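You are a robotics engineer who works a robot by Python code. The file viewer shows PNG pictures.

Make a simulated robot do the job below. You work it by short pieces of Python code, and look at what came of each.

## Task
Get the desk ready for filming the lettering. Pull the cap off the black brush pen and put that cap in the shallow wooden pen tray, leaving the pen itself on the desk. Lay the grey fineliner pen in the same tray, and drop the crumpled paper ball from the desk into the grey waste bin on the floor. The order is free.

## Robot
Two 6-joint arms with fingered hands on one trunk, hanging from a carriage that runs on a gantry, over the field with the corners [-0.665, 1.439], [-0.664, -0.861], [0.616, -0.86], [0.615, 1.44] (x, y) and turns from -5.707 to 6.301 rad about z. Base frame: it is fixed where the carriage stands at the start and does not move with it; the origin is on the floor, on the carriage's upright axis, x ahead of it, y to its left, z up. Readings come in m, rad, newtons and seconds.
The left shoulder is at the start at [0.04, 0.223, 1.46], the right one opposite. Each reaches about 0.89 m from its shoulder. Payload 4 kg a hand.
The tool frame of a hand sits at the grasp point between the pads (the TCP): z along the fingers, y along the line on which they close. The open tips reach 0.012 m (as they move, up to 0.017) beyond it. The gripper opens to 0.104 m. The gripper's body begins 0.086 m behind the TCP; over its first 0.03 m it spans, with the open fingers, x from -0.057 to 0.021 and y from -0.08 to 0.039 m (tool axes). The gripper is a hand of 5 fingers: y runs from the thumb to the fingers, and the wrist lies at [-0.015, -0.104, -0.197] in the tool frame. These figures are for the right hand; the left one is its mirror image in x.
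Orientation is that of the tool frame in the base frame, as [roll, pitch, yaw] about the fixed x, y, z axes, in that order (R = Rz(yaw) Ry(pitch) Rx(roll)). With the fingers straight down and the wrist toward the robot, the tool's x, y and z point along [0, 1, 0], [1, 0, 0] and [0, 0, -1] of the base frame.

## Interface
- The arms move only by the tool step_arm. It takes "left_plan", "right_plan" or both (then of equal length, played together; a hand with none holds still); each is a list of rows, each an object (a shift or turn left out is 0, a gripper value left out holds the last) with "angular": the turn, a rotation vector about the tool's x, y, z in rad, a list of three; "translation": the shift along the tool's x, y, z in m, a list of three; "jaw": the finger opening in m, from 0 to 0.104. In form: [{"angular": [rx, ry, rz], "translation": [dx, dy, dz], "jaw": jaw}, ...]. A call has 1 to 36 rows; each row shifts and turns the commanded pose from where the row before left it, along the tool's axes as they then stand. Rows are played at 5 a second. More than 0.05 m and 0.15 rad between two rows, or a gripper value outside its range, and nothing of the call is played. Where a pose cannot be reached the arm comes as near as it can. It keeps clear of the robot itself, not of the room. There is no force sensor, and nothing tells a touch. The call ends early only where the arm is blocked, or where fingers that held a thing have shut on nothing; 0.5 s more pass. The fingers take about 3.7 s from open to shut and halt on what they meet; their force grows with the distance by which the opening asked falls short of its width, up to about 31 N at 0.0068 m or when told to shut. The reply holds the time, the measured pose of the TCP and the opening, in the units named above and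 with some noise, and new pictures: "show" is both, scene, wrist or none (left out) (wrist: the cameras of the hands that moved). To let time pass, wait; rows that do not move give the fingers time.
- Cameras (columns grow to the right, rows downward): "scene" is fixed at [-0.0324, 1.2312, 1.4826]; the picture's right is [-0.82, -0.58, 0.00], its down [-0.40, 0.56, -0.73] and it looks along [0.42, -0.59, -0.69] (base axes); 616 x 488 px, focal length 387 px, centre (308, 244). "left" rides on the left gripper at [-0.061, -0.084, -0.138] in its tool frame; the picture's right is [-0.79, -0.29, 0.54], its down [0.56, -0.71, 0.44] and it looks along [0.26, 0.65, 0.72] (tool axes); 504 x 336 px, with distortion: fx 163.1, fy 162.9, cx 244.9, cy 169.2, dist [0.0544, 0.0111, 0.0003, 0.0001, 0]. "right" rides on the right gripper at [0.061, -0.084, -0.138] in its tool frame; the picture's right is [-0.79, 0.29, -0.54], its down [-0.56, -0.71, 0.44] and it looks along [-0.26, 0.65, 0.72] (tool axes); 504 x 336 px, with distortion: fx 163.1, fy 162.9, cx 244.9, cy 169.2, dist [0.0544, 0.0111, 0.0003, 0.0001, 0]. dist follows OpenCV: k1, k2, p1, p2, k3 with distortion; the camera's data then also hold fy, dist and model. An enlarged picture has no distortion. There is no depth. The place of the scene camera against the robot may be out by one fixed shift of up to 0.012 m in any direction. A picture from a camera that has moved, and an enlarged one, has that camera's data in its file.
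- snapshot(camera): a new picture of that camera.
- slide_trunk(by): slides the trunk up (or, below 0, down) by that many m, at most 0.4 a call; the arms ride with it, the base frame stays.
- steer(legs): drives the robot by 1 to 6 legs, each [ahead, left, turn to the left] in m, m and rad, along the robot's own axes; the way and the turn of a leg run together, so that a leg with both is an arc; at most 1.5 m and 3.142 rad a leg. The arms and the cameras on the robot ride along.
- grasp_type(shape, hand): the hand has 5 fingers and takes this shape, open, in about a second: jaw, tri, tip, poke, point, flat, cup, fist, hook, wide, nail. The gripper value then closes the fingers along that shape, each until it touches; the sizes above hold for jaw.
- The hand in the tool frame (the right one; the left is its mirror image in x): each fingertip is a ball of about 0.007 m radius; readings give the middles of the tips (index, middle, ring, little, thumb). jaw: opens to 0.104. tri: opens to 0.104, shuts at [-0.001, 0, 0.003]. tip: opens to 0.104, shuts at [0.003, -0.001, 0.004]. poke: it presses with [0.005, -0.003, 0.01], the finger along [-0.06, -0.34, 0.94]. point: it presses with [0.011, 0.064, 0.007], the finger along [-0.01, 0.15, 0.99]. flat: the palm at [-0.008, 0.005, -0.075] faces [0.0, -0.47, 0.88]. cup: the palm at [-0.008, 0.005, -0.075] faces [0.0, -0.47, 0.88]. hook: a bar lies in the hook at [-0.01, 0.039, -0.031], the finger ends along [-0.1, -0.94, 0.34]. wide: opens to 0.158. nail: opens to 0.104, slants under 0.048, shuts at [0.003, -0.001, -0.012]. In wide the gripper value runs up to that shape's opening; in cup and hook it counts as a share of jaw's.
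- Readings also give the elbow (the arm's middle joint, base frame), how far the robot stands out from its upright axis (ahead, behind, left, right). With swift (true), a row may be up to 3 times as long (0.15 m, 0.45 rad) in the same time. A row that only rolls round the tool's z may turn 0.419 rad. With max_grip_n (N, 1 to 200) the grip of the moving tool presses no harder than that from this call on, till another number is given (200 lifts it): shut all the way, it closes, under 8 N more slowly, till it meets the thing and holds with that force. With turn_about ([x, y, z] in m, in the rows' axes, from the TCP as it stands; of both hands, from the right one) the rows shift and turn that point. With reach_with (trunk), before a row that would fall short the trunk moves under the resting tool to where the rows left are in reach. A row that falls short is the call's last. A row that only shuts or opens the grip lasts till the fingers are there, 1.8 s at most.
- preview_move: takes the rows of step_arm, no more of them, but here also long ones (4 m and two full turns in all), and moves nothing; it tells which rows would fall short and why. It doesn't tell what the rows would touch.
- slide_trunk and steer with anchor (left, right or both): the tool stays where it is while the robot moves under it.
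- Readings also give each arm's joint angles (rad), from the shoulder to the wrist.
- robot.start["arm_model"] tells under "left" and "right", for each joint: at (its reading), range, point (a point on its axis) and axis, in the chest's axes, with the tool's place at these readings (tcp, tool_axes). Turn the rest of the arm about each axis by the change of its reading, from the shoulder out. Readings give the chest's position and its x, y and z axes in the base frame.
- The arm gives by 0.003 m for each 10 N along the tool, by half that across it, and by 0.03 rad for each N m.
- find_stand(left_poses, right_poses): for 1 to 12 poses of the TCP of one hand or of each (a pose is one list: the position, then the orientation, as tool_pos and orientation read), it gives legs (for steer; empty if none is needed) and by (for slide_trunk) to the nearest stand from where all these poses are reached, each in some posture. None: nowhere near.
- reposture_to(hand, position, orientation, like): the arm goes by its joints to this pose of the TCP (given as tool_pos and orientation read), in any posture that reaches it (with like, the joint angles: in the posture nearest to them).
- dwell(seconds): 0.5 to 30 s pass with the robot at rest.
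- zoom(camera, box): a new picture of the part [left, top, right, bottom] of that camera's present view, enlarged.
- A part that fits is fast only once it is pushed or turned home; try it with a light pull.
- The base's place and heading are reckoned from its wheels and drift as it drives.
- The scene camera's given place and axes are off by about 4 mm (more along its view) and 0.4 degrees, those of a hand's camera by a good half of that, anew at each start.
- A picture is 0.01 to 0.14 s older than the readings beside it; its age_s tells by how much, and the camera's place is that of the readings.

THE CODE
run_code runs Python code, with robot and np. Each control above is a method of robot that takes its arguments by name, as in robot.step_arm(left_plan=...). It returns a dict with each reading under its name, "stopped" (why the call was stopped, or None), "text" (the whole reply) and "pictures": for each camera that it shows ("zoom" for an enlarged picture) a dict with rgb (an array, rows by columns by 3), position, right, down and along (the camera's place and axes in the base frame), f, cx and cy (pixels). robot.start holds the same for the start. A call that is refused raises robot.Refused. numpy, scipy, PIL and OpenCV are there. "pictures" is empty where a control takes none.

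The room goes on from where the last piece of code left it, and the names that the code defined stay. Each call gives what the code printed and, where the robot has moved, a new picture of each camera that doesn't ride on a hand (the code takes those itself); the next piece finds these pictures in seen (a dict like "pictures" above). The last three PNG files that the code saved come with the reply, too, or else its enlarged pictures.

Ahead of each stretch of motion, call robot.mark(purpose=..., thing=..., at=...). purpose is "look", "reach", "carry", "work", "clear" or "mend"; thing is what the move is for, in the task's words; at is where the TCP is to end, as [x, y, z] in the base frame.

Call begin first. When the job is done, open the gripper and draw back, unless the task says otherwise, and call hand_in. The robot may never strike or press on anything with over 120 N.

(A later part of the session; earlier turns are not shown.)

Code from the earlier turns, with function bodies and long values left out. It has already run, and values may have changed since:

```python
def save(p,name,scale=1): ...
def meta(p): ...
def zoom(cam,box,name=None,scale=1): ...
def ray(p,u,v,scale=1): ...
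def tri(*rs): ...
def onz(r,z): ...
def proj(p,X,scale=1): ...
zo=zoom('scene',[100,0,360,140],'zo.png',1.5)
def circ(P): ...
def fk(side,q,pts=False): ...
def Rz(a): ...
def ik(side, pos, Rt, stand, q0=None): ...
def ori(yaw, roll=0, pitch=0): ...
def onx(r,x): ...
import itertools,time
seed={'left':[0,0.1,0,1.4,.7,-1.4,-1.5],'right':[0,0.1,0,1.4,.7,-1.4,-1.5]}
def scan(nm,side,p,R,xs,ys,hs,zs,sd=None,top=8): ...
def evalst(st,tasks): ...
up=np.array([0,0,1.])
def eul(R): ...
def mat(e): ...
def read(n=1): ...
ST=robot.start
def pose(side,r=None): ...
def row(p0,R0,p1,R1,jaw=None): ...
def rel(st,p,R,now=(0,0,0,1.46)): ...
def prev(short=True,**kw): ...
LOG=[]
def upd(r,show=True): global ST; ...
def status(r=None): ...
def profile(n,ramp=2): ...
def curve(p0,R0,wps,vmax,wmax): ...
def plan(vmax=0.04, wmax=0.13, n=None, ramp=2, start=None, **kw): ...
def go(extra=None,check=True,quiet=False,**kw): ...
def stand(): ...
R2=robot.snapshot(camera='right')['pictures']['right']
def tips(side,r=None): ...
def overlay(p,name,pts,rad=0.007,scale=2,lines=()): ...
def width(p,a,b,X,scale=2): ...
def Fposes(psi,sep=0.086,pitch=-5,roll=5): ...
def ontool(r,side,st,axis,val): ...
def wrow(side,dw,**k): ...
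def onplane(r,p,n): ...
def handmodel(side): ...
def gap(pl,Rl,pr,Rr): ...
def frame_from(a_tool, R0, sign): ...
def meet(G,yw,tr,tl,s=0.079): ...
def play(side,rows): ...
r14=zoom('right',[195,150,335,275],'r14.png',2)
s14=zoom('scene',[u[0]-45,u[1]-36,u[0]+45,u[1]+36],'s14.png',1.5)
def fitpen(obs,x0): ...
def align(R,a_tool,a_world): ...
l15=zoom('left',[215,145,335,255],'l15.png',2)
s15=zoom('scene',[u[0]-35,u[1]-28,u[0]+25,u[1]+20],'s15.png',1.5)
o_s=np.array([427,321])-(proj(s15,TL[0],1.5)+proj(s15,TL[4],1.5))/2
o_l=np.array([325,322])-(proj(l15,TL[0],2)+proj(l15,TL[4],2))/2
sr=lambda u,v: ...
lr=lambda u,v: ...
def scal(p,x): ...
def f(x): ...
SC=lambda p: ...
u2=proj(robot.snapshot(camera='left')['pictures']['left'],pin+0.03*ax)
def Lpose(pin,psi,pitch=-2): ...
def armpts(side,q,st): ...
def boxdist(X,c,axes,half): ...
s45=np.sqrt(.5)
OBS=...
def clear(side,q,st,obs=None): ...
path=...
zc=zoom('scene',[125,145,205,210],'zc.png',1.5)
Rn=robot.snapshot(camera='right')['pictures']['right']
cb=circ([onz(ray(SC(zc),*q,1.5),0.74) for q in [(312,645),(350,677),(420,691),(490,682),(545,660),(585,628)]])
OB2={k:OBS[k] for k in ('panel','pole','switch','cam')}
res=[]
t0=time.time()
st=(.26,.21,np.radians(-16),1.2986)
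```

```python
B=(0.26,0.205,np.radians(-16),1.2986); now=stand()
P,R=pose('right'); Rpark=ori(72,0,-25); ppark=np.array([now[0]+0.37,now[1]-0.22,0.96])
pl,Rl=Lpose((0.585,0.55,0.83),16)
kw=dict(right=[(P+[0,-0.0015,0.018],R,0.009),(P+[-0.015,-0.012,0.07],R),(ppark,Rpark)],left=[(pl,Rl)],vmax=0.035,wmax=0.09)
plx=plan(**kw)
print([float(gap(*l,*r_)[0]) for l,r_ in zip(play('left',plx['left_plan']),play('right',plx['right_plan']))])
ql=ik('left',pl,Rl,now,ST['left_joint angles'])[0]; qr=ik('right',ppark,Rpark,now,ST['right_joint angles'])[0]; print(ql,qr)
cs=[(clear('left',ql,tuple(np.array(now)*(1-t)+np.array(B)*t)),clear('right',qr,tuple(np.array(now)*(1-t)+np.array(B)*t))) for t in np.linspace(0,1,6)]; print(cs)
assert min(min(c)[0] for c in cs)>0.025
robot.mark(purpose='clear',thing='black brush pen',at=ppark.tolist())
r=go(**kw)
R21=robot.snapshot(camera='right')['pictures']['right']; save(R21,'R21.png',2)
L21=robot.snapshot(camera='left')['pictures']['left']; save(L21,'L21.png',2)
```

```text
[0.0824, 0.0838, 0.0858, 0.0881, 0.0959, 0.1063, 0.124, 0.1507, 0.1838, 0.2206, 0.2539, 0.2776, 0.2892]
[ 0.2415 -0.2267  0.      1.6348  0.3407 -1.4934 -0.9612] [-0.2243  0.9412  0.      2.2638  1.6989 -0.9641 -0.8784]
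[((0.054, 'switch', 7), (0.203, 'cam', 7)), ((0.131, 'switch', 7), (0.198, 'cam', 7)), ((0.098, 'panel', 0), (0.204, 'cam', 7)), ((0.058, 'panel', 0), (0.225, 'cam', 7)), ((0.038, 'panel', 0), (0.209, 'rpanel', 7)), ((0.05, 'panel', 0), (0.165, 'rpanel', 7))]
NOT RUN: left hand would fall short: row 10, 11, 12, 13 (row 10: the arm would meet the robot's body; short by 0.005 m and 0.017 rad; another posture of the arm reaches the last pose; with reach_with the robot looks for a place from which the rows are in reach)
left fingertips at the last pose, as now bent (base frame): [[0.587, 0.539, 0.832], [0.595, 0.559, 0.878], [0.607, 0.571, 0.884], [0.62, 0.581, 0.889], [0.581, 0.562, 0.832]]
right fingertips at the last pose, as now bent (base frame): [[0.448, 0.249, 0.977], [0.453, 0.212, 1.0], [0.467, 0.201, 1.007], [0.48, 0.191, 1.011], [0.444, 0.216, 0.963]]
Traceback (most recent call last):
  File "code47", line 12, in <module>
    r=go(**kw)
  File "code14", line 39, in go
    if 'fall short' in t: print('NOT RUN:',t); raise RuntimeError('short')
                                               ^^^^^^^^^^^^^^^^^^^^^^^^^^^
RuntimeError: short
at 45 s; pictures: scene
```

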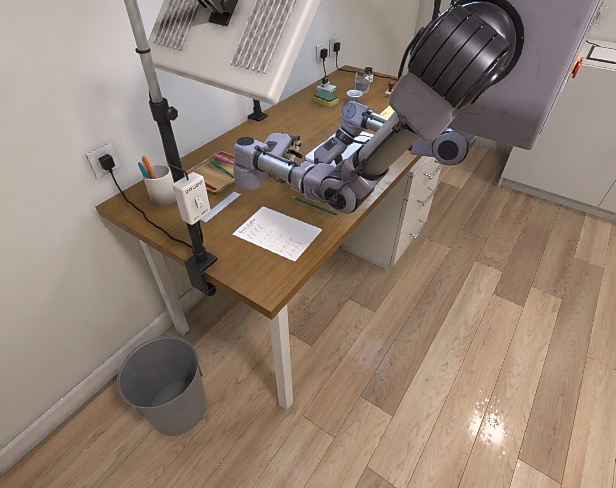

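```python
P,R=pose('right'); Rpark=ori(70,0,-22); ppark=np.array([now[0]+0.37,now[1]-0.15,0.96])
kw=dict(right=[(P+[0,-0.0015,0.018],R,0.009),(P+[-0.02,-0.005,0.07],R),(ppark,Rpark)],vmax=0.035,wmax=0.09)
plx=plan(**kw)
print([float(gap(*pose('left'),*r_)[0]) for r_ in play('right',plx['right_plan'])])
robot.mark(purpose='clear',thing='black brush pen',at=ppark.tolist())
r=go(**kw)
R21=robot.snapshot(camera='right')['pictures']['right']; save(R21,'R21.png',2)
l21=zoom('left',[u2[0]-45,u2[1]-35,u2[0]+45,min(336,u2[1]+30)],'l21.png',2)
def leg(fr,to):
    th=to[2]-fr[2]; d=Rz(-fr[2]-th/2)@[to[0]-fr[0],to[1]-fr[1],0]/np.sinc(th/2/np.pi); return [float(d[0]),float(d[1]),float(th)]
def legpath(fr,l,n=10):
    out=[]
    for t in np.linspace(0,1,n+1):
        th=l[2]*t; d=Rz(fr[2]+th/2)@[l[0]*t,l[1]*t,0]*np.sinc(th/2/np.pi); out.append((fr[0]+d[0],fr[1]+d[1],fr[2]+th,fr[3]))
    return out
B=(0.262,0.2,np.radians(-16),1.2986); lg=leg(stand(),B); print(lg)
print([min(clear('left',ST['left_joint angles'],s),clear('right',ST['right_joint angles'],s)) for s in legpath(stand(),lg)])
for p,R in path: print(ik('left',p,R,B,seed['left'])[:2])
```

```text
[0.0809, 0.0782, 0.0713, 0.0638, 0.0654, 0.0751, 0.0864, 0.0999, 0.1197, 0.1356, 0.1441]
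t 48.0 stopped: None base [0.0785, 0.4571, -0.004] chest [0.0806, 0.4571, 1.2986]
  left [0.603, 0.3986, 0.859] [2.275, 0.127, 0.117] w 0.0084 q [0.433, -0.136, 0.0, 1.122, 1.391, -1.405, -1.447]
  right [0.4495, 0.3069, 0.9611] [2.758, 0.0, 2.797] w 0.0216 q [-0.126, 0.414, 0.0, 2.382, 1.229, -1.407, -0.682]
[0.21595250167960786, -0.2302689339531993, -0.28075267919409425]
[(0.091, 'switch', 7), (0.13, 'switch', 7), (0.12, 'panel', 2), (0.1, 'panel', 1), (0.085, 'panel', 1), (0.066, 'panel', 0), (0.048, 'panel', 0), (0.036, 'panel', 0), (0.033, 'panel', 0), (0.038, 'panel', 0), (0.053, 'panel', 0)]
(array([ 0.6105,  0.5067,  0.    ,  0.6473,  1.1225, -1.3005, -1.601 ]), np.float64(1.6223769447871318e-11))
(array([ 0.595 ,  0.5633,  0.    ,  0.6183,  1.1772, -1.3206, -1.6583]), np.float64(5.55819267054568e-09))
(array([ 0.3883,  0.6407,  0.    ,  1.0279,  1.2601, -1.3717, -1.417 ]), np.float64(5.74054946140977e-13))
(array([-0.1386,  0.7454,  0.    ,  1.7319,  1.2952, -1.1353, -1.0003]), np.float64(4.021830891455429e-08))
(array([-0.4473,  0.7441,  0.    ,  2.0534,  1.1211, -0.966 , -0.7839]), np.float64(4.480584039563914e-11))
(array([-0.7311,  0.6817,  0.    ,  2.2579,  0.9033, -0.8434, -0.6747]), np.float64(4.4750275891436714e-09))
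(array([-0.9057,  0.5025,  0.    ,  2.2822,  0.7978, -0.7829, -0.8042]), np.float64(7.84172645860055e-11))
(array([-0.8728,  0.4301,  0.    ,  2.1957,  0.8306, -0.7848, -0.9179]), np.float64(1.4671728784055424e-11))
at 48 s; pictures: scene, R21.png, l21.png
```

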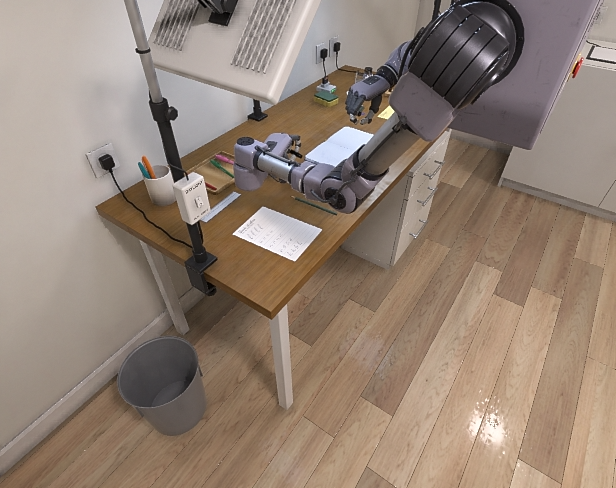

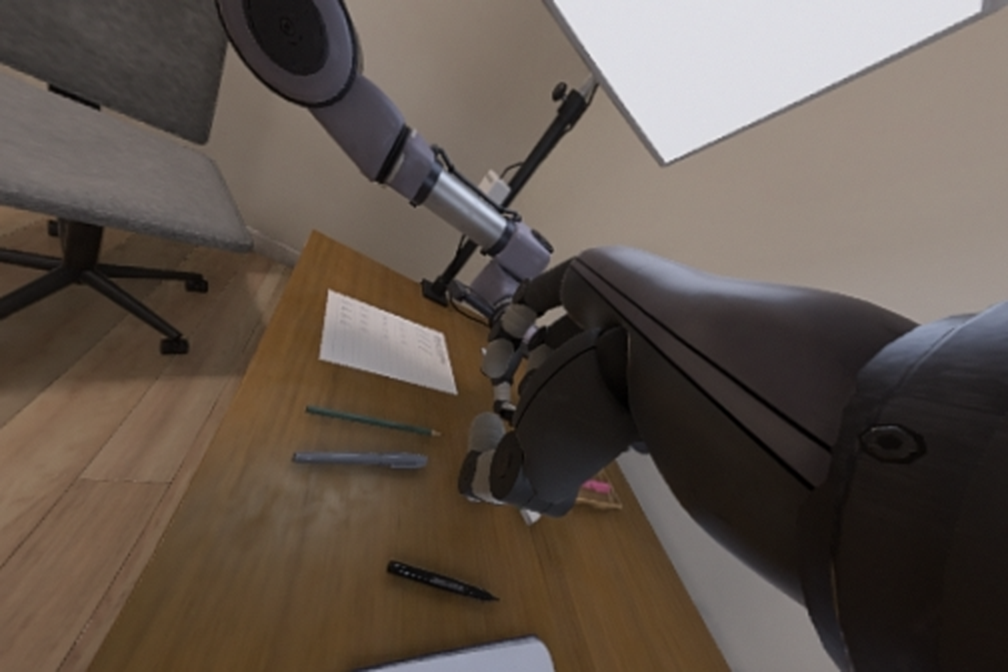

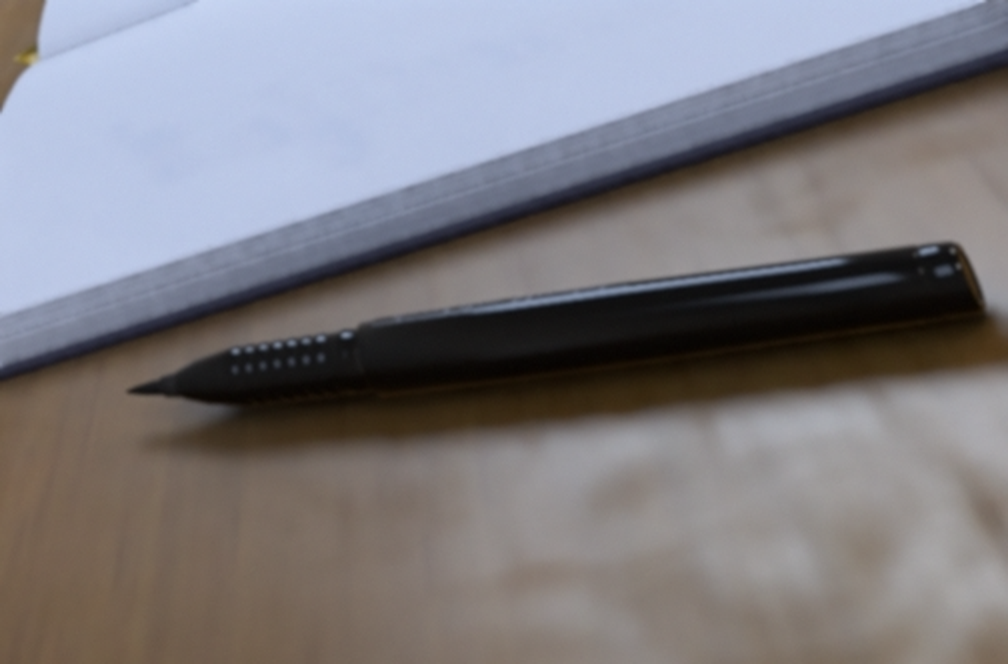

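```python
pt=onx(ray(R21,998,12,2),0.767); print('panel far low',onx(ray(R21,665,166,2),0.767),'far top',pt)
print('backrest low corner',onz(ray(R21,205,145,2),0.55),'seat',onz(ray(R21,252,243,2),0.47),onz(ray(R21,208,158,2),0.47))
r21=zoom('right',[135,190,260,310])
assert pt[1]>0.51
pc,Rc=Lpose((0.885,0.497,0.751),0)
robot.mark(purpose='carry',thing='cap of the black brush pen',at=pc.tolist())
r=upd(robot.steer(legs=[lg])); print(stand())
R22=robot.snapshot(camera='right')['pictures']['right']; save(R22,'R22.png',2)
l22=zoom('left',[205,145,325,255],'l22.png',2)
```

```text
panel far low [0.767  0.7435 1.1888] far top [0.767  0.5516 1.3733]
backrest low corner [0.0801 1.367  0.55  ] seat [0.2558 1.1429 0.47  ] [0.0666 1.4774 0.47  ]
t 50.4 stopped: None base [0.263, 0.203, -0.276] chest [0.265, 0.1996, 1.2989]
  left [0.7481, -0.002, 0.8588] [2.276, 0.125, -0.164] w 0.0084 q [0.433, -0.136, 0.0, 1.124, 1.391, -1.405, -1.447]
  right [0.5769, -0.0466, 0.9609] [2.759, 0.0, 2.515] w 0.0216 q [-0.126, 0.417, 0.0, 2.381, 1.232, -1.403, -0.682]
(0.265, 0.1996, np.float64(-0.28088207084694045), 1.2989)
at 50 s; pictures: scene, R22.png, l22.png
```

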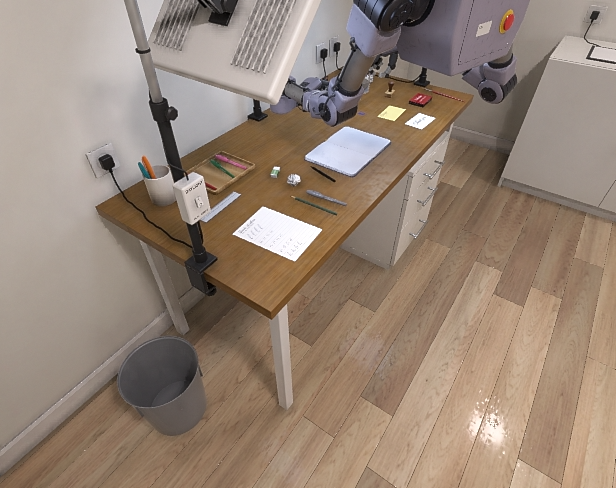

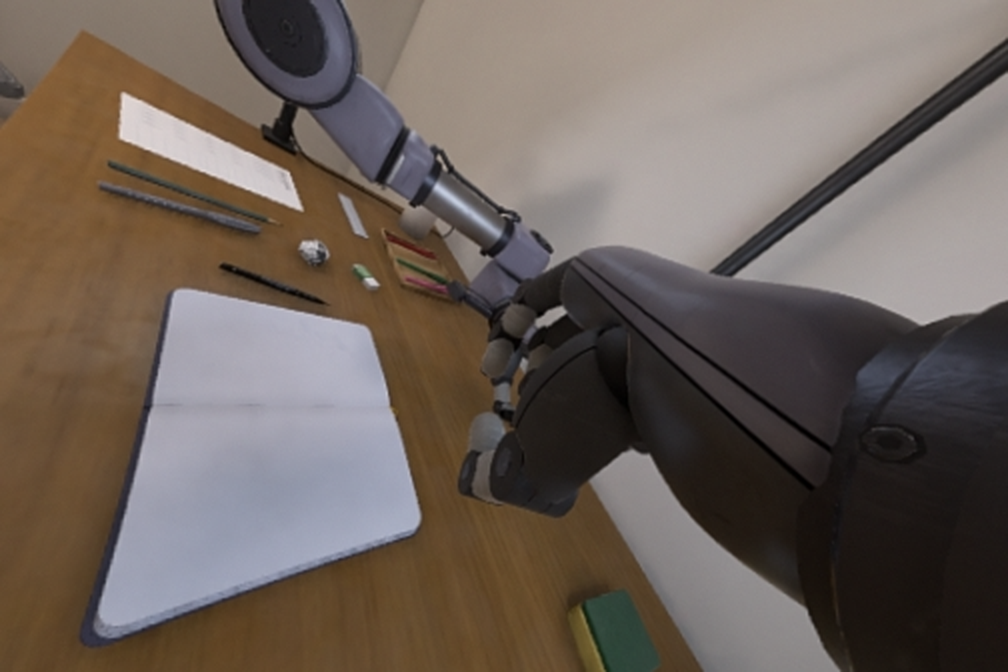

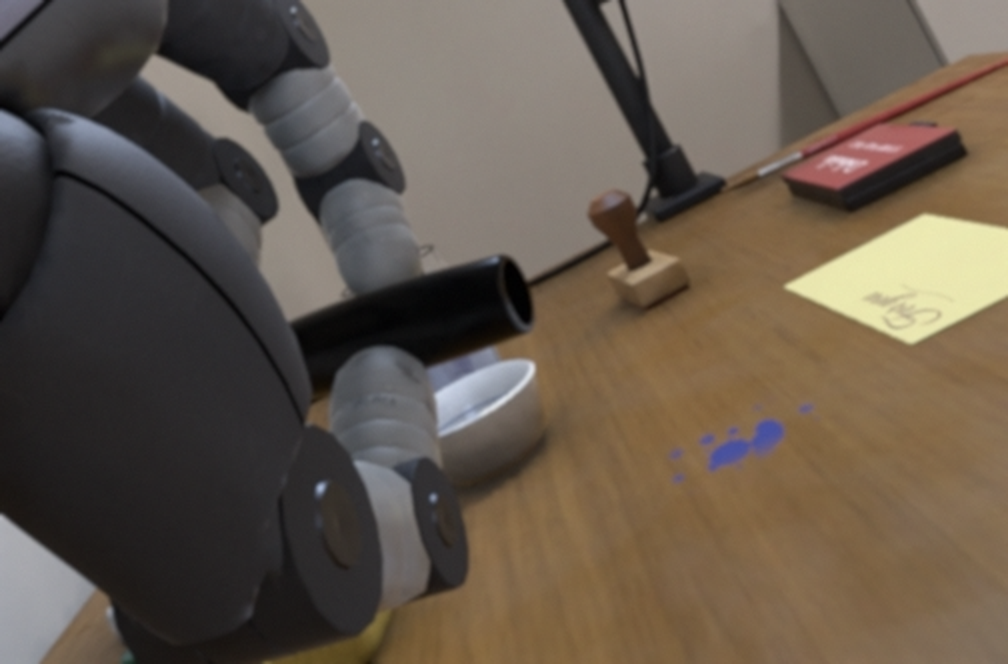

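```python
r22=zoom('right',[40,60,240,165],'r22.png',2)
ST15={**ST,**[l for l in LOG if abs(l['time_s']-33.9)<.06][0]}
P,R=pose('left',ST15)
sr=lambda u,v: ray(s15,u-o_s[0],v-o_s[1],1.5); lr=lambda u,v: ray(l15,u-o_l[0],v-o_l[1],2)
for n,a,b in [('idx PIP',(486,58),(240,0)),('idx DIP',(508,156),(313,120)),('mid DIP',(357,279),(215,280)),('mid PIP',(398,138),(180,142))]:
    X,e=tri(sr(*a),lr(*b)); print(n,R.T@(X-P),np.round(e,4))
print('idx DIP by x',ontool(sr(508,156),'left',ST15,0,-0.016),ontool(lr(313,120),'left',ST15,0,-0.016))
print('mid DIP by x',ontool(sr(357,279),'left',ST15,0,0.002))
P,R=pose('right',ST15)
sr2=lambda u,v: ray(SC(s14),u,v,1.5)
for n,a,b in [('R thumb IP',(683,401),(352,412)),('R thumb MCP',(767,322),(441,425)),('R idx DIP',(572,362),(396,117)),('R mid DIP',(633,294),None),('R thumb tip',(620,378),(405,310)),('R idx tip',(584,383),(404,210))]:
    if b: X,e=tri(sr2(*a),ray(r14,*b,2)); print(n,R.T@(X-P),np.round(e,4))
    else: print(n,ontool(sr2(*a),'right',ST15,0,-0.002))
```

```text
idx PIP [-0.0179  0.0464 -0.0342] [0.0012 0.0012]
idx DIP [-0.0152  0.0325 -0.0138] [0.0003 0.0003]
mid DIP [ 0.0021  0.0019 -0.0308] [0.0002 0.0002]
mid PIP [ 0.0009  0.0298 -0.0308] [0.0005 0.0005]
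idx DIP by x [-0.016   0.0322 -0.0158] [-0.016   0.0312 -0.0149]
mid DIP by x [ 0.002   0.0018 -0.0314]
R thumb IP [ 0.0074 -0.0323 -0.0211] [0.0006 0.0006]
R thumb MCP [ 0.0114 -0.0425 -0.0527] [0.0002 0.0002]
R idx DIP [ 0.0168  0.025  -0.0164] [0.0008 0.0008]
R mid DIP [-0.002  -0.002  -0.0413]
R thumb tip [ 0.0024 -0.0103 -0.018 ] [0.0012 0.0012]
R idx tip [ 0.008   0.009  -0.0132] [0.0002 0.0002]
at 50 s; pictures: r22.png
```

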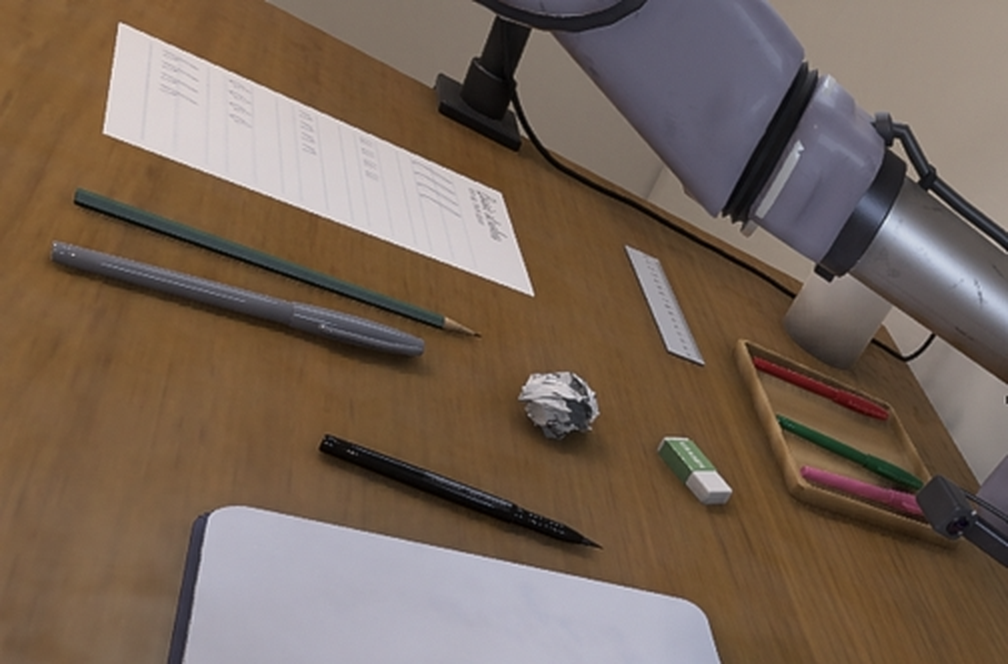

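```python
for n,a,z in [('paper',(535,296),.74),('pencil tip',(482,336),.7435),('grey end',(54,253),.7447),('grey cap',(424,348),.7487),('ball',(558,404),.756),('green cap',(922,486),.7525),('red cap',(888,414),.7525)]: print(n,onz(ray(r22,*a,2),z))
pc,Rc=Lpose((0.893,0.492,0.7535),-4,-18)
P,R=pose('left')
kw=dict(left=[(pc+[-0.02,-0.08,0.075],Rc),(pc+[0,0,0.035],Rc,0.025)],vmax=0.04,wmax=0.1)
plx=plan(**kw)
def chk(side,rows,st=None,obs=None):
    st=st or stand(); q=ST[side+'_joint angles']; out=[]
    for p,R in play(side,rows):
        q,e,mg,_=ik(side,p,R,st,q); out.append((*clear(side,q,st,obs),round(float(mg),2)))
    return out
c=chk('left',plx['left_plan']); print(min(c))
r=go(**kw)
L23=robot.snapshot(camera='left')['pictures']['left']
l23=zoom('left',[160,120,380,310],'l23.png',2)
s23=SC(zoom('scene',[175,125,275,205],'s23.png',1.5))
r23=zoom('right',[175,90,245,160],'r23.png',2)
```

```text
paper [0.6259 0.5412 0.74  ]
pencil tip [0.5865 0.455  0.7435]
grey end [0.4166 0.3923 0.7447]
grey cap [0.5534 0.4102 0.7487]
ball [0.6179 0.3862 0.756 ]
green cap [0.9282 0.4545 0.7525]
red cap [0.9359 0.5662 0.7525]
(0.006, 'cuppens', 7, 0.35)
NOT RUN: left hand would fall short: row 16, 17 (row 16: the arm is stretched; short by 0.006 m and 0.0 rad; the last pose is in reach with the trunk moved by -0.15 m; with reach_with the robot looks for a place from which the rows are in reach)
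left fingertips at the last pose, as now bent (base frame): [[0.893, 0.482, 0.793], [0.905, 0.51, 0.834], [0.92, 0.518, 0.839], [0.935, 0.525, 0.843], [0.895, 0.505, 0.787]]
Traceback (most recent call last):
  File "code51", line 13, in <module>
    r=go(**kw)
  File "code14", line 39, in go
    if 'fall short' in t: print('NOT RUN:',t); raise RuntimeError('short')
                                               ^^^^^^^^^^^^^^^^^^^^^^^^^^^
RuntimeError: short
at 50 s; pictures: scene
```

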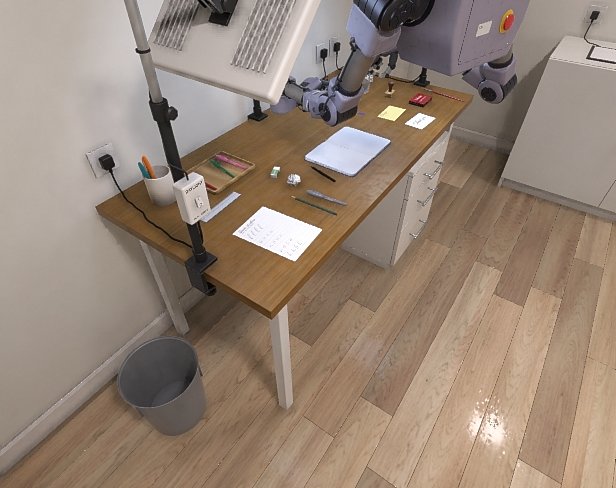

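```python
pc,Rc=Lpose((0.895,0.532,0.758),2,12)
print(ik('left',pc,Rc,stand(),seed['left'])[:3])
kw=dict(left=[(pc+[-0.02,-0.09,0.07],Rc),(pc+[0,0,0.03],Rc,0.025)],vmax=0.04,wmax=0.1)
plx=plan(**kw); c=chk('left',plx['left_plan']); print(min(c))
t=prev(left=[kw['left'][0],kw['left'][1][:2],(pc,Rc),(pc+[.004,0,-.003],Rc)])['text']
assert 'fall short' not in t and min(c)[0]>0.01
r=go(**kw)
L23=robot.snapshot(camera='left')['pictures']['left']
l23=zoom('left',[160,120,380,310],'l23.png',2)
s23=SC(zoom('scene',[175,125,275,205],'s23.png',1.5))
r23=zoom('right',[175,90,245,160],'r23.png',2)
```

```text
(array([ 0.6508,  0.4842,  0.    ,  0.6513,  0.8298, -1.3074, -1.4647]), np.float64(1.312766160141492e-12), np.float64(0.6163764778904346))
(0.053, 'panel', 0, 0.29)
every row is in reach
t 54.3 stopped: None base [0.2632, 0.2026, -0.276] chest [0.2651, 0.1994, 1.2989]
  left [0.8982, 0.532, 0.7773] [-2.934, 0.007, 0.315] w 0.0084 q [0.579, 0.513, 0.0, 0.86, 0.853, -1.408, -1.349]
  right [0.5769, -0.0467, 0.9608] [2.759, 0.0, 2.515] w 0.0216 q [-0.126, 0.417, 0.0, 2.381, 1.232, -1.403, -0.682]
at 54 s; pictures: scene, l23.png, s23.png, r23.png
```

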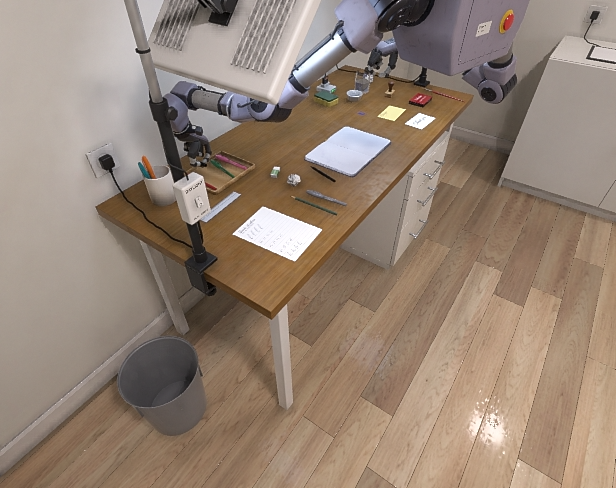

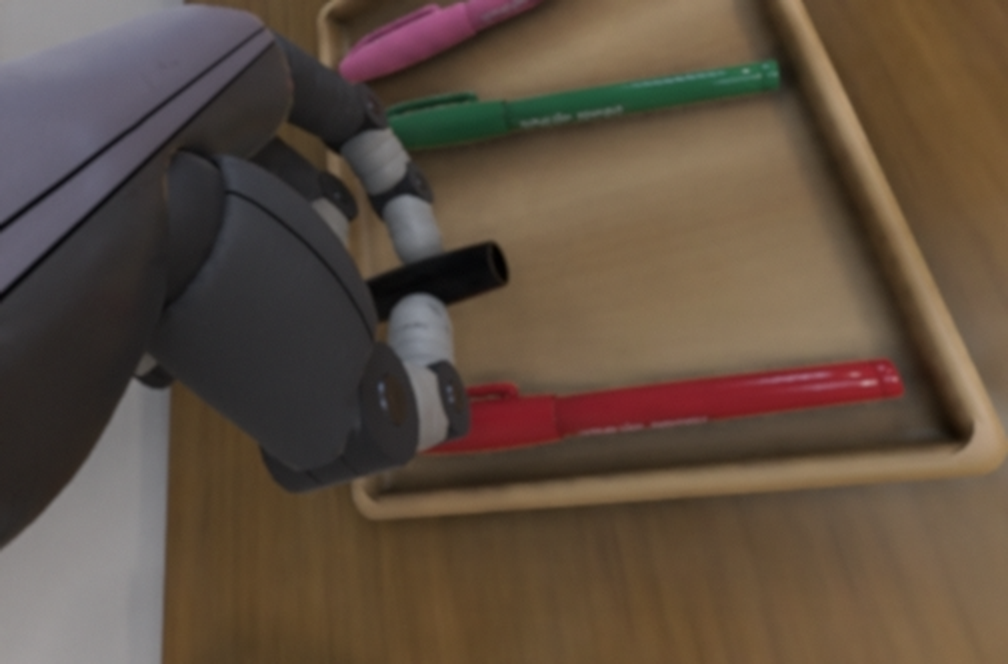

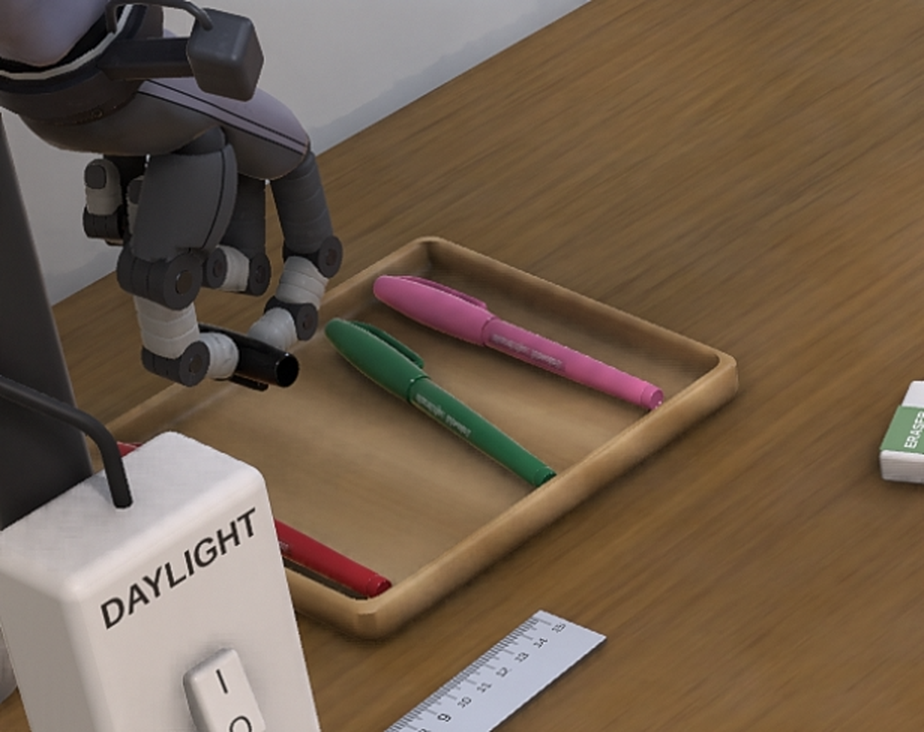

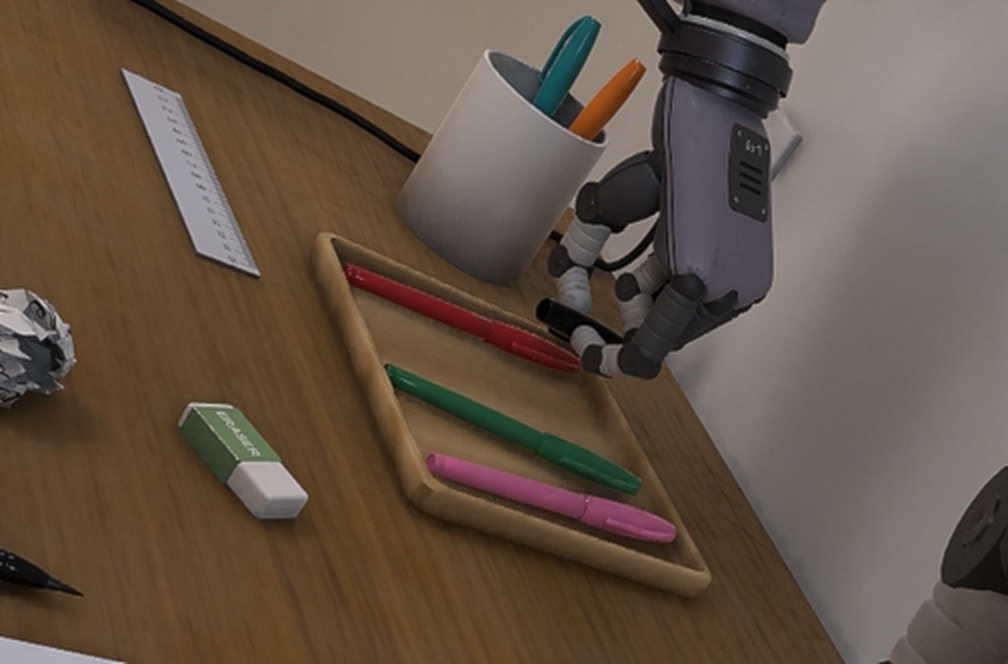

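```python
TP={}
for n,a,b,c in [('green end',(779,74),(548,478),(389,374)),('green joint',(507,117),(417,389),(541,444)),('red end',(897,378),(383,589),(349,272)),('red joint',(558,417),None,(490,332)),('cap mouth',(499,264),(288,371),(542,309)),('near-left rim',(985,452),(368,607),(324,237)),('far-left rim',(366,503),None,None)]:
    rr=[ray(l23,*a,2)]+([ray(s23,*b,1.5)] if b else [])+([ray(r23,*c,2)] if c else [])
    if len(rr)>1: X,e=tri(*rr); print(n,X,np.round(e,4)); TP[n]=X
    else: print(n,onz(rr[0],0.757))
for n,a,z in [('near wall foot',(772,30),.744),('near wall foot',(840,205),.744),('near wall foot',(945,425),.744),('near rim inner',(777,0),.757),('near rim inner',(862,200),.757),('near rim inner',(972,425),.757),('near rim outer',(885,200),.757),('far foot',(385,490),.744),('far rim inner',(368,485),.757),('far rim inner',(350,200),.757),('far rim inner',(332,25),.757),('far rim outer',(319,25),.757),('far foot',(385,255),.744),('pink cap',(340,71),.7525)]:
    print(n,onz(ray(l23,*a,2),z))
TL=tips('left'); print(TL[[0,4]])
```

```text
green end [0.7944 0.4845 0.749 ] [0.0033 0.0021 0.0026]
green joint [0.8742 0.4695 0.7499] [0.0023 0.0023 0.0013]
red end [0.7961 0.568  0.7494] [0.0027 0.0011 0.0024]
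red joint [0.8777 0.5673 0.748 ] [0.0018 0.0018]
cap mouth [0.8725 0.529  0.7891] [0.0015 0.0021 0.0013]
near-left rim [0.7863 0.5841 0.7543] [0.0017 0.0019 0.0021]
far-left rim [0.9386 0.585  0.757 ]
near wall foot [0.7879 0.4693 0.744 ]
near wall foot [0.7896 0.5256 0.744 ]
near wall foot [0.7876 0.5804 0.744 ]
near rim inner [0.7864 0.4675 0.757 ]
near rim inner [0.7873 0.5284 0.757 ]
near rim inner [0.7857 0.5798 0.757 ]
near rim outer [0.783  0.5296 0.757 ]
far foot [0.9394 0.5833 0.744 ]
far rim inner [0.9373 0.5802 0.757 ]
far rim inner [0.9348 0.4856 0.757 ]
far rim inner [0.9361 0.4054 0.757 ]
far rim outer [0.9427 0.4023 0.757 ]
far foot [0.9299 0.5055 0.744 ]
pink cap [0.937  0.4257 0.7525]
[[0.8948 0.519  0.7876]
 [0.8949 0.5425 0.7932]]
at 54 s; pictures: none, as the robot has not moved
```

```python
P,R=pose('left'); tgt=P+[0,0.0005,-0.032]
robot.mark(purpose='carry',thing='cap of the black brush pen',at=tgt.tolist())
r=go(left=[(tgt,R)],vmax=0.009,ramp=1); print(tips('left')[[0,4]])
s24=SC(zoom('scene',[180,145,240,195],'s24.png',1.5))
robot.mark(purpose='clear',thing='cap of the black brush pen',at=(tgt+0.05*up).tolist())
r=upd(robot.step_arm(left_plan=[{'jaw':0.02},{}])); print(r['left_fingertips'][0],r['left_fingertips'][4])
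l25=zoom('left',[190,130,340,270],'l25.png',2)
s25=SC(zoom('scene',[180,145,240,195],'s25.png',1.5))
```

```text
t 55.7 stopped: None base [0.2632, 0.2026, -0.276] chest [0.2652, 0.1995, 1.299]
  left [0.9005, 0.5337, 0.7459] [-2.932, 0.003, 0.315] w 0.0085 q [0.689, 0.476, 0.0, 0.583, 0.82, -1.292, -1.491]
  right [0.5771, -0.0466, 0.9609] [2.759, 0.0, 2.515] w 0.0216 q [-0.126, 0.417, 0.0, 2.381, 1.232, -1.403, -0.682]
[[0.8971 0.5206 0.7562]
 [0.8972 0.5441 0.7618]]
t 57.4 stopped: None base [0.2632, 0.2026, -0.276] chest [0.2652, 0.1994, 1.2989]
  left [0.9003, 0.5334, 0.7454] [-2.932, 0.003, 0.315] w 0.0201 q [0.688, 0.476, 0.0, 0.585, 0.82, -1.292, -1.491]
  right [0.577, -0.0468, 0.9609] [2.759, 0.0, 2.515] w 0.0216 q [-0.126, 0.417, 0.0, 2.381, 1.232, -1.403, -0.682]
[-0.0065, 0.0158, -0.0121] [-0.0012, -0.0183, -0.0127]
at 57 s; pictures: scene, s24.png, l25.png, s25.png
```

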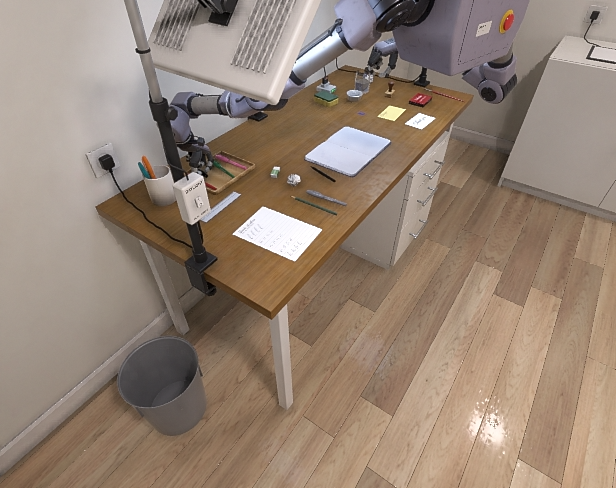

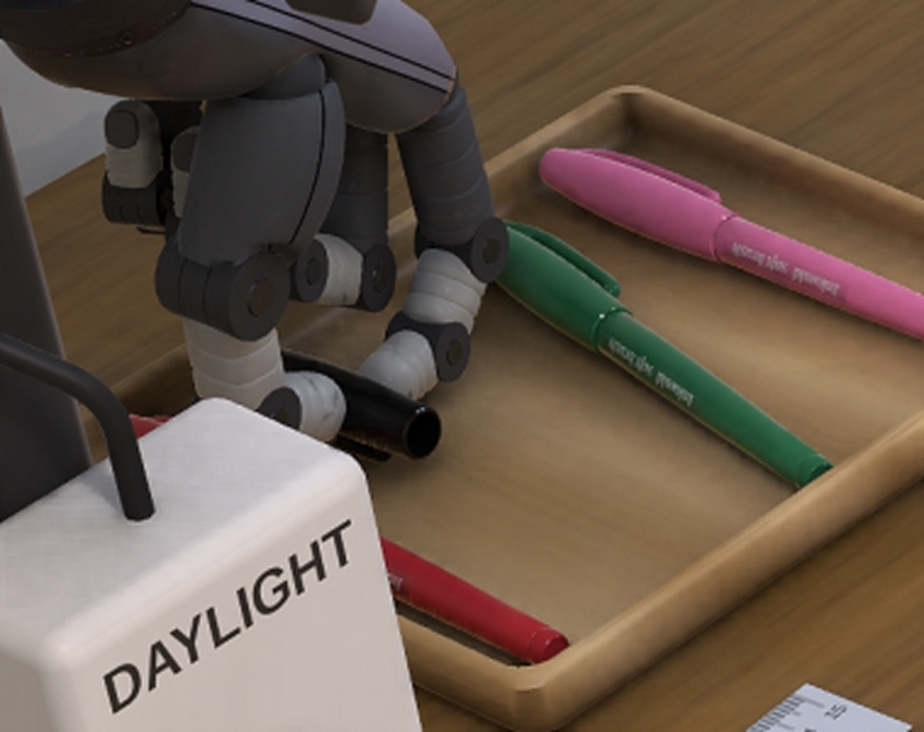

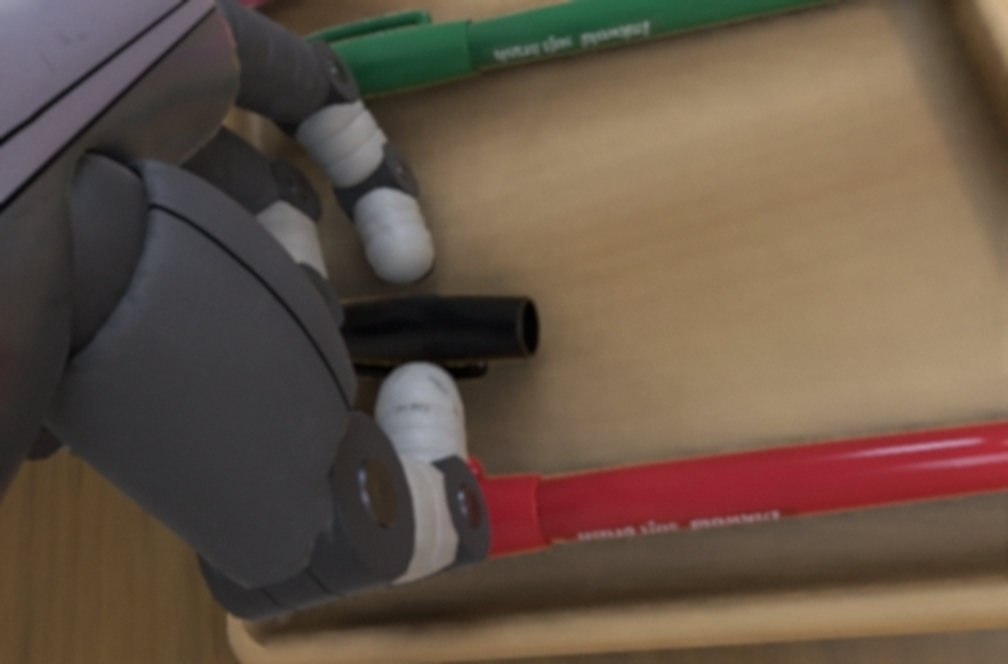

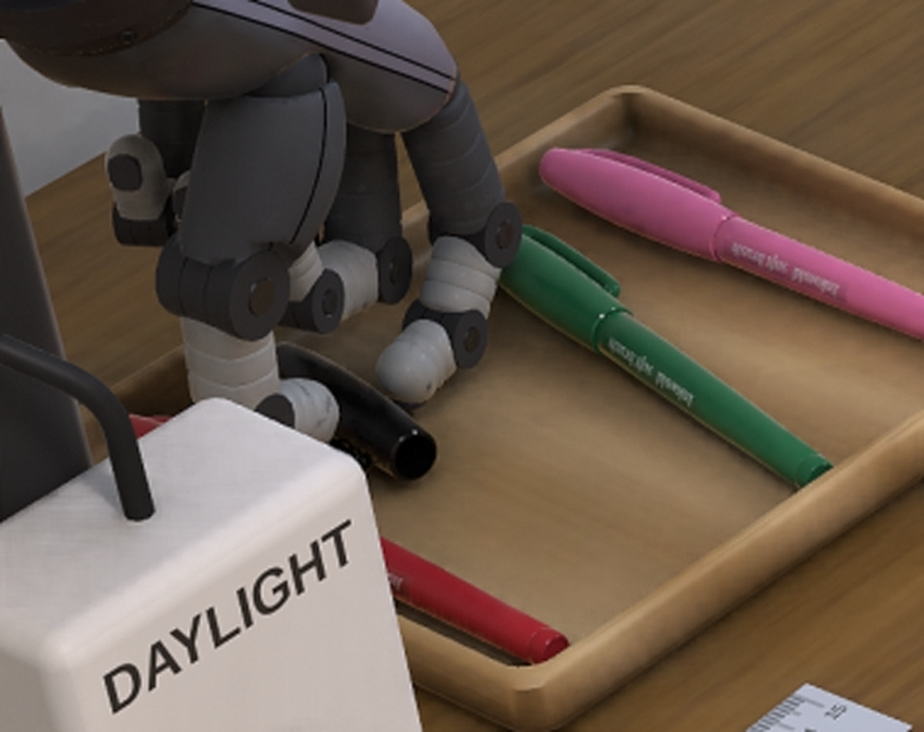

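```python
print('cap mouth',*tri(ray(l25,527,325,2),ray(s25,414,456,1.5)),'closed end',onz(ray(s25,279,353,1.5),0.752))
gE=np.array([0.4163,0.3935,0.7447]); psg=7.8; ag=Rz(np.radians(psg))@[1,0,0]
oL=np.array([-0.0038,-0.0012,-0.0125])   # middle between the tips
pin=gE+0.058*ag; pin[2]=0.7470
pg,Rg=Lpose(pin,psg,-2)
P,R=pose('left')
pm,Rm=Lpose((0.70,0.44,0.815),5,3)
kw=dict(left=[(P+[0,-0.001,0.022],R,0.011),(P+[-0.03,-0.012,0.052],R),(pm,Rm),(pg+[0.02,0.002,0.04],Rg),(pg+0.022*up,Rg,0.015)],left_jaw=0.023,vmax=0.04,wmax=0.1)
plx=plan(**kw); c=chk('left',plx['left_plan']); print(min(c),min(x[3] for x in c),len(c))
assert min(c)[0]>0.02
robot.mark(purpose='reach',thing='grey fineliner pen',at=pg.tolist())
r=go(**kw); print(r['left_fingertips'][0],r['left_fingertips'][4])
l26=zoom('left',[170,140,350,300],'l26.png',2)
s26=SC(zoom('scene',[285,165,355,221],'s26.png',1.5))
r26=zoom('right',[40,60,150,140],'r26.png',2)
```

```text
cap mouth [0.8719 0.535  0.754 ] [np.float64(0.0007627672604845436), np.float64(0.0007627672604843368)] closed end [0.932 0.521 0.752]
(0.042, 'cup', 8, 0.58) 0.19 17
t 61.2 stopped: None base [0.2632, 0.2026, -0.276] chest [0.2652, 0.1994, 1.2989]
  left [0.4753, 0.4043, 0.7556] [3.112, -0.001, 0.409] w 0.022 q [-0.958, 0.447, 0.0, 2.278, 0.787, -0.761, -0.873]
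  right [0.577, -0.0468, 0.9608] [2.759, 0.0, 2.515] w 0.0216 q [-0.126, 0.417, 0.0, 2.381, 1.232, -1.403, -0.682]
[-0.0083, 0.0183, -0.0121] [0.0009, -0.0196, -0.012]
at 61 s; pictures: scene, l26.png, s26.png, r26.png
```

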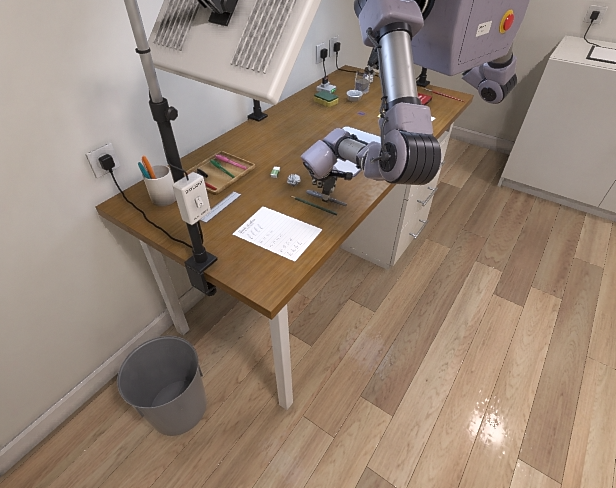

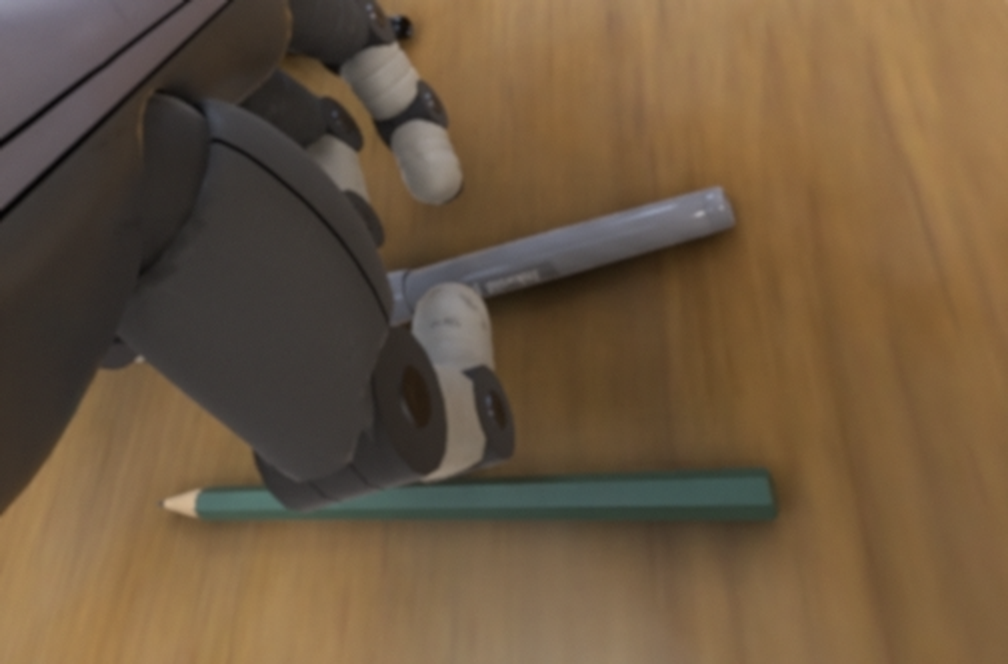

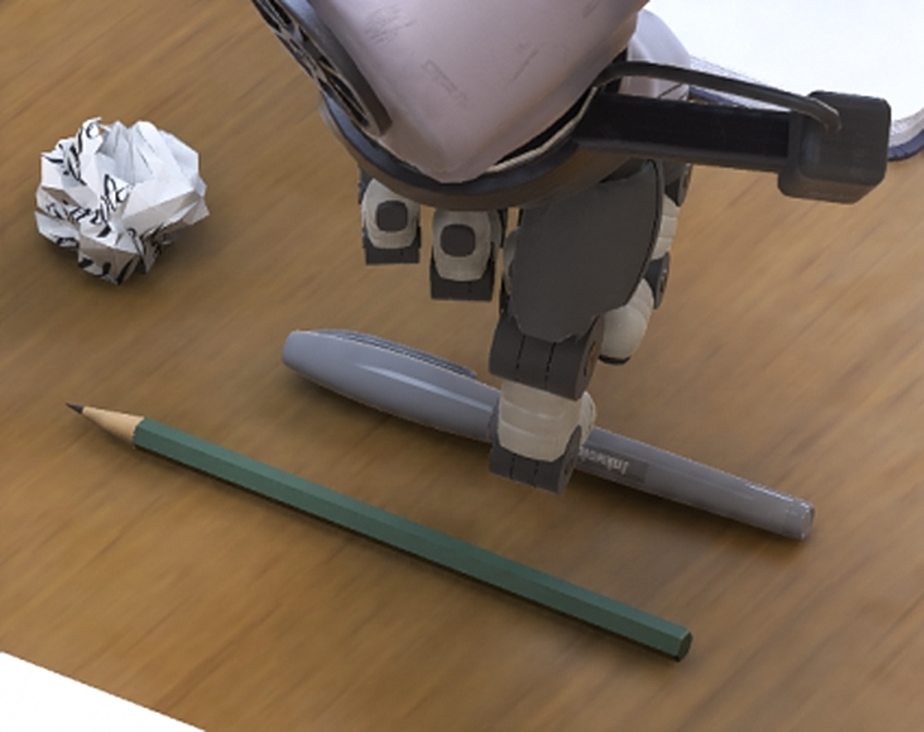

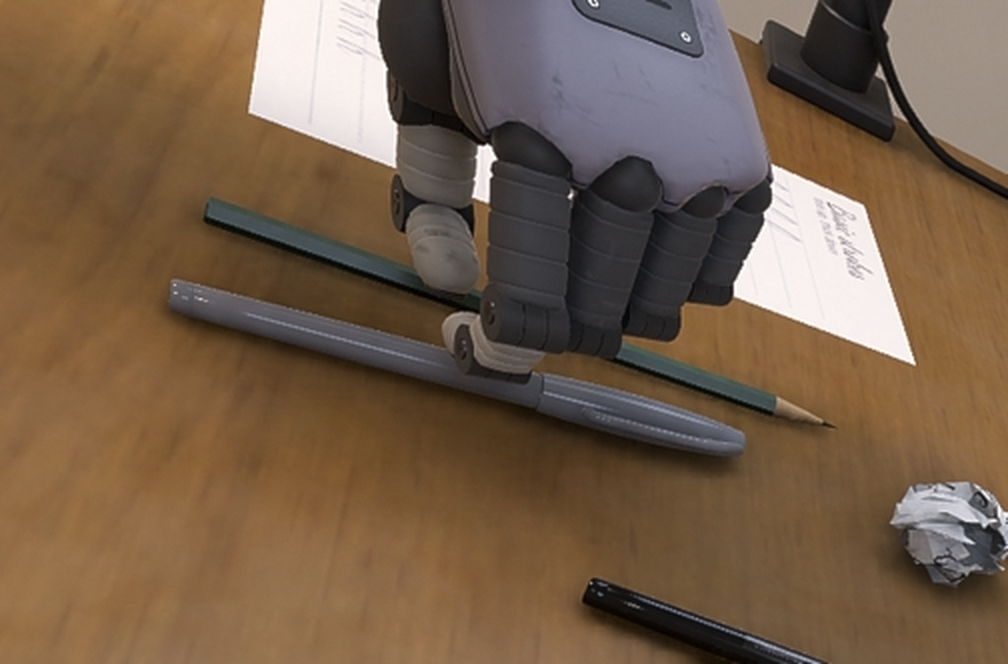

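```python
TL=tips('left'); M=(TL[0]+TL[4])/2; print(TL[[0,4]],M)
o_l=(np.array([435,176])+np.array([451,317]))/2-(proj(l26,TL[0],2)+proj(l26,TL[4],2))/2; print(o_l)
for o in (np.zeros(2),o_l):
    E=onz(ray(l26,727-o[0],206-o[1],2),0.7447); J=onz(ray(l26,411-o[0],295-o[1],2),0.747); print(E,J,np.degrees(np.arctan2(*(J-E)[[1,0]])),np.linalg.norm(J-E))
o_r=np.array([449,263])-proj(r26,TL[4],2); print(o_r)
print('end',*tri(ray(l26,727-o_l[0],206-o_l[1],2),ray(r26,170-o_r[0],294-o_r[1],2)))
print('joint',*tri(ray(l26,411-o_l[0],295-o_l[1],2),ray(r26,540-o_r[0],393-o_r[1],2)))
s26t=SC(zoom('scene',[180,145,260,205],'s26t.png',1.5))
r26t=zoom('right',[185,105,235,155],'r26t.png',2)
```

```text
[[0.4748 0.3845 0.7682]
 [0.4682 0.423  0.767 ]] [0.4715 0.4037 0.7676]
[  0.6662 -10.5927]
[0.4133 0.3944 0.7447] [0.4949 0.4051 0.747 ] 7.47984505619519 0.08228047159597159
[0.4138 0.3967 0.7447] [0.4948 0.4079 0.747 ] 7.846615174513264 0.08178491065148319
[ 3.9438 -4.5079]
end [0.4147 0.3955 0.7418] [np.float64(0.000297388159815816), np.float64(0.00029738815981588285)]
joint [0.4968 0.4064 0.7431] [np.float64(0.0008052835351831488), np.float64(0.0008052835351833316)]
at 61 s; pictures: s26t.png, r26t.png
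```

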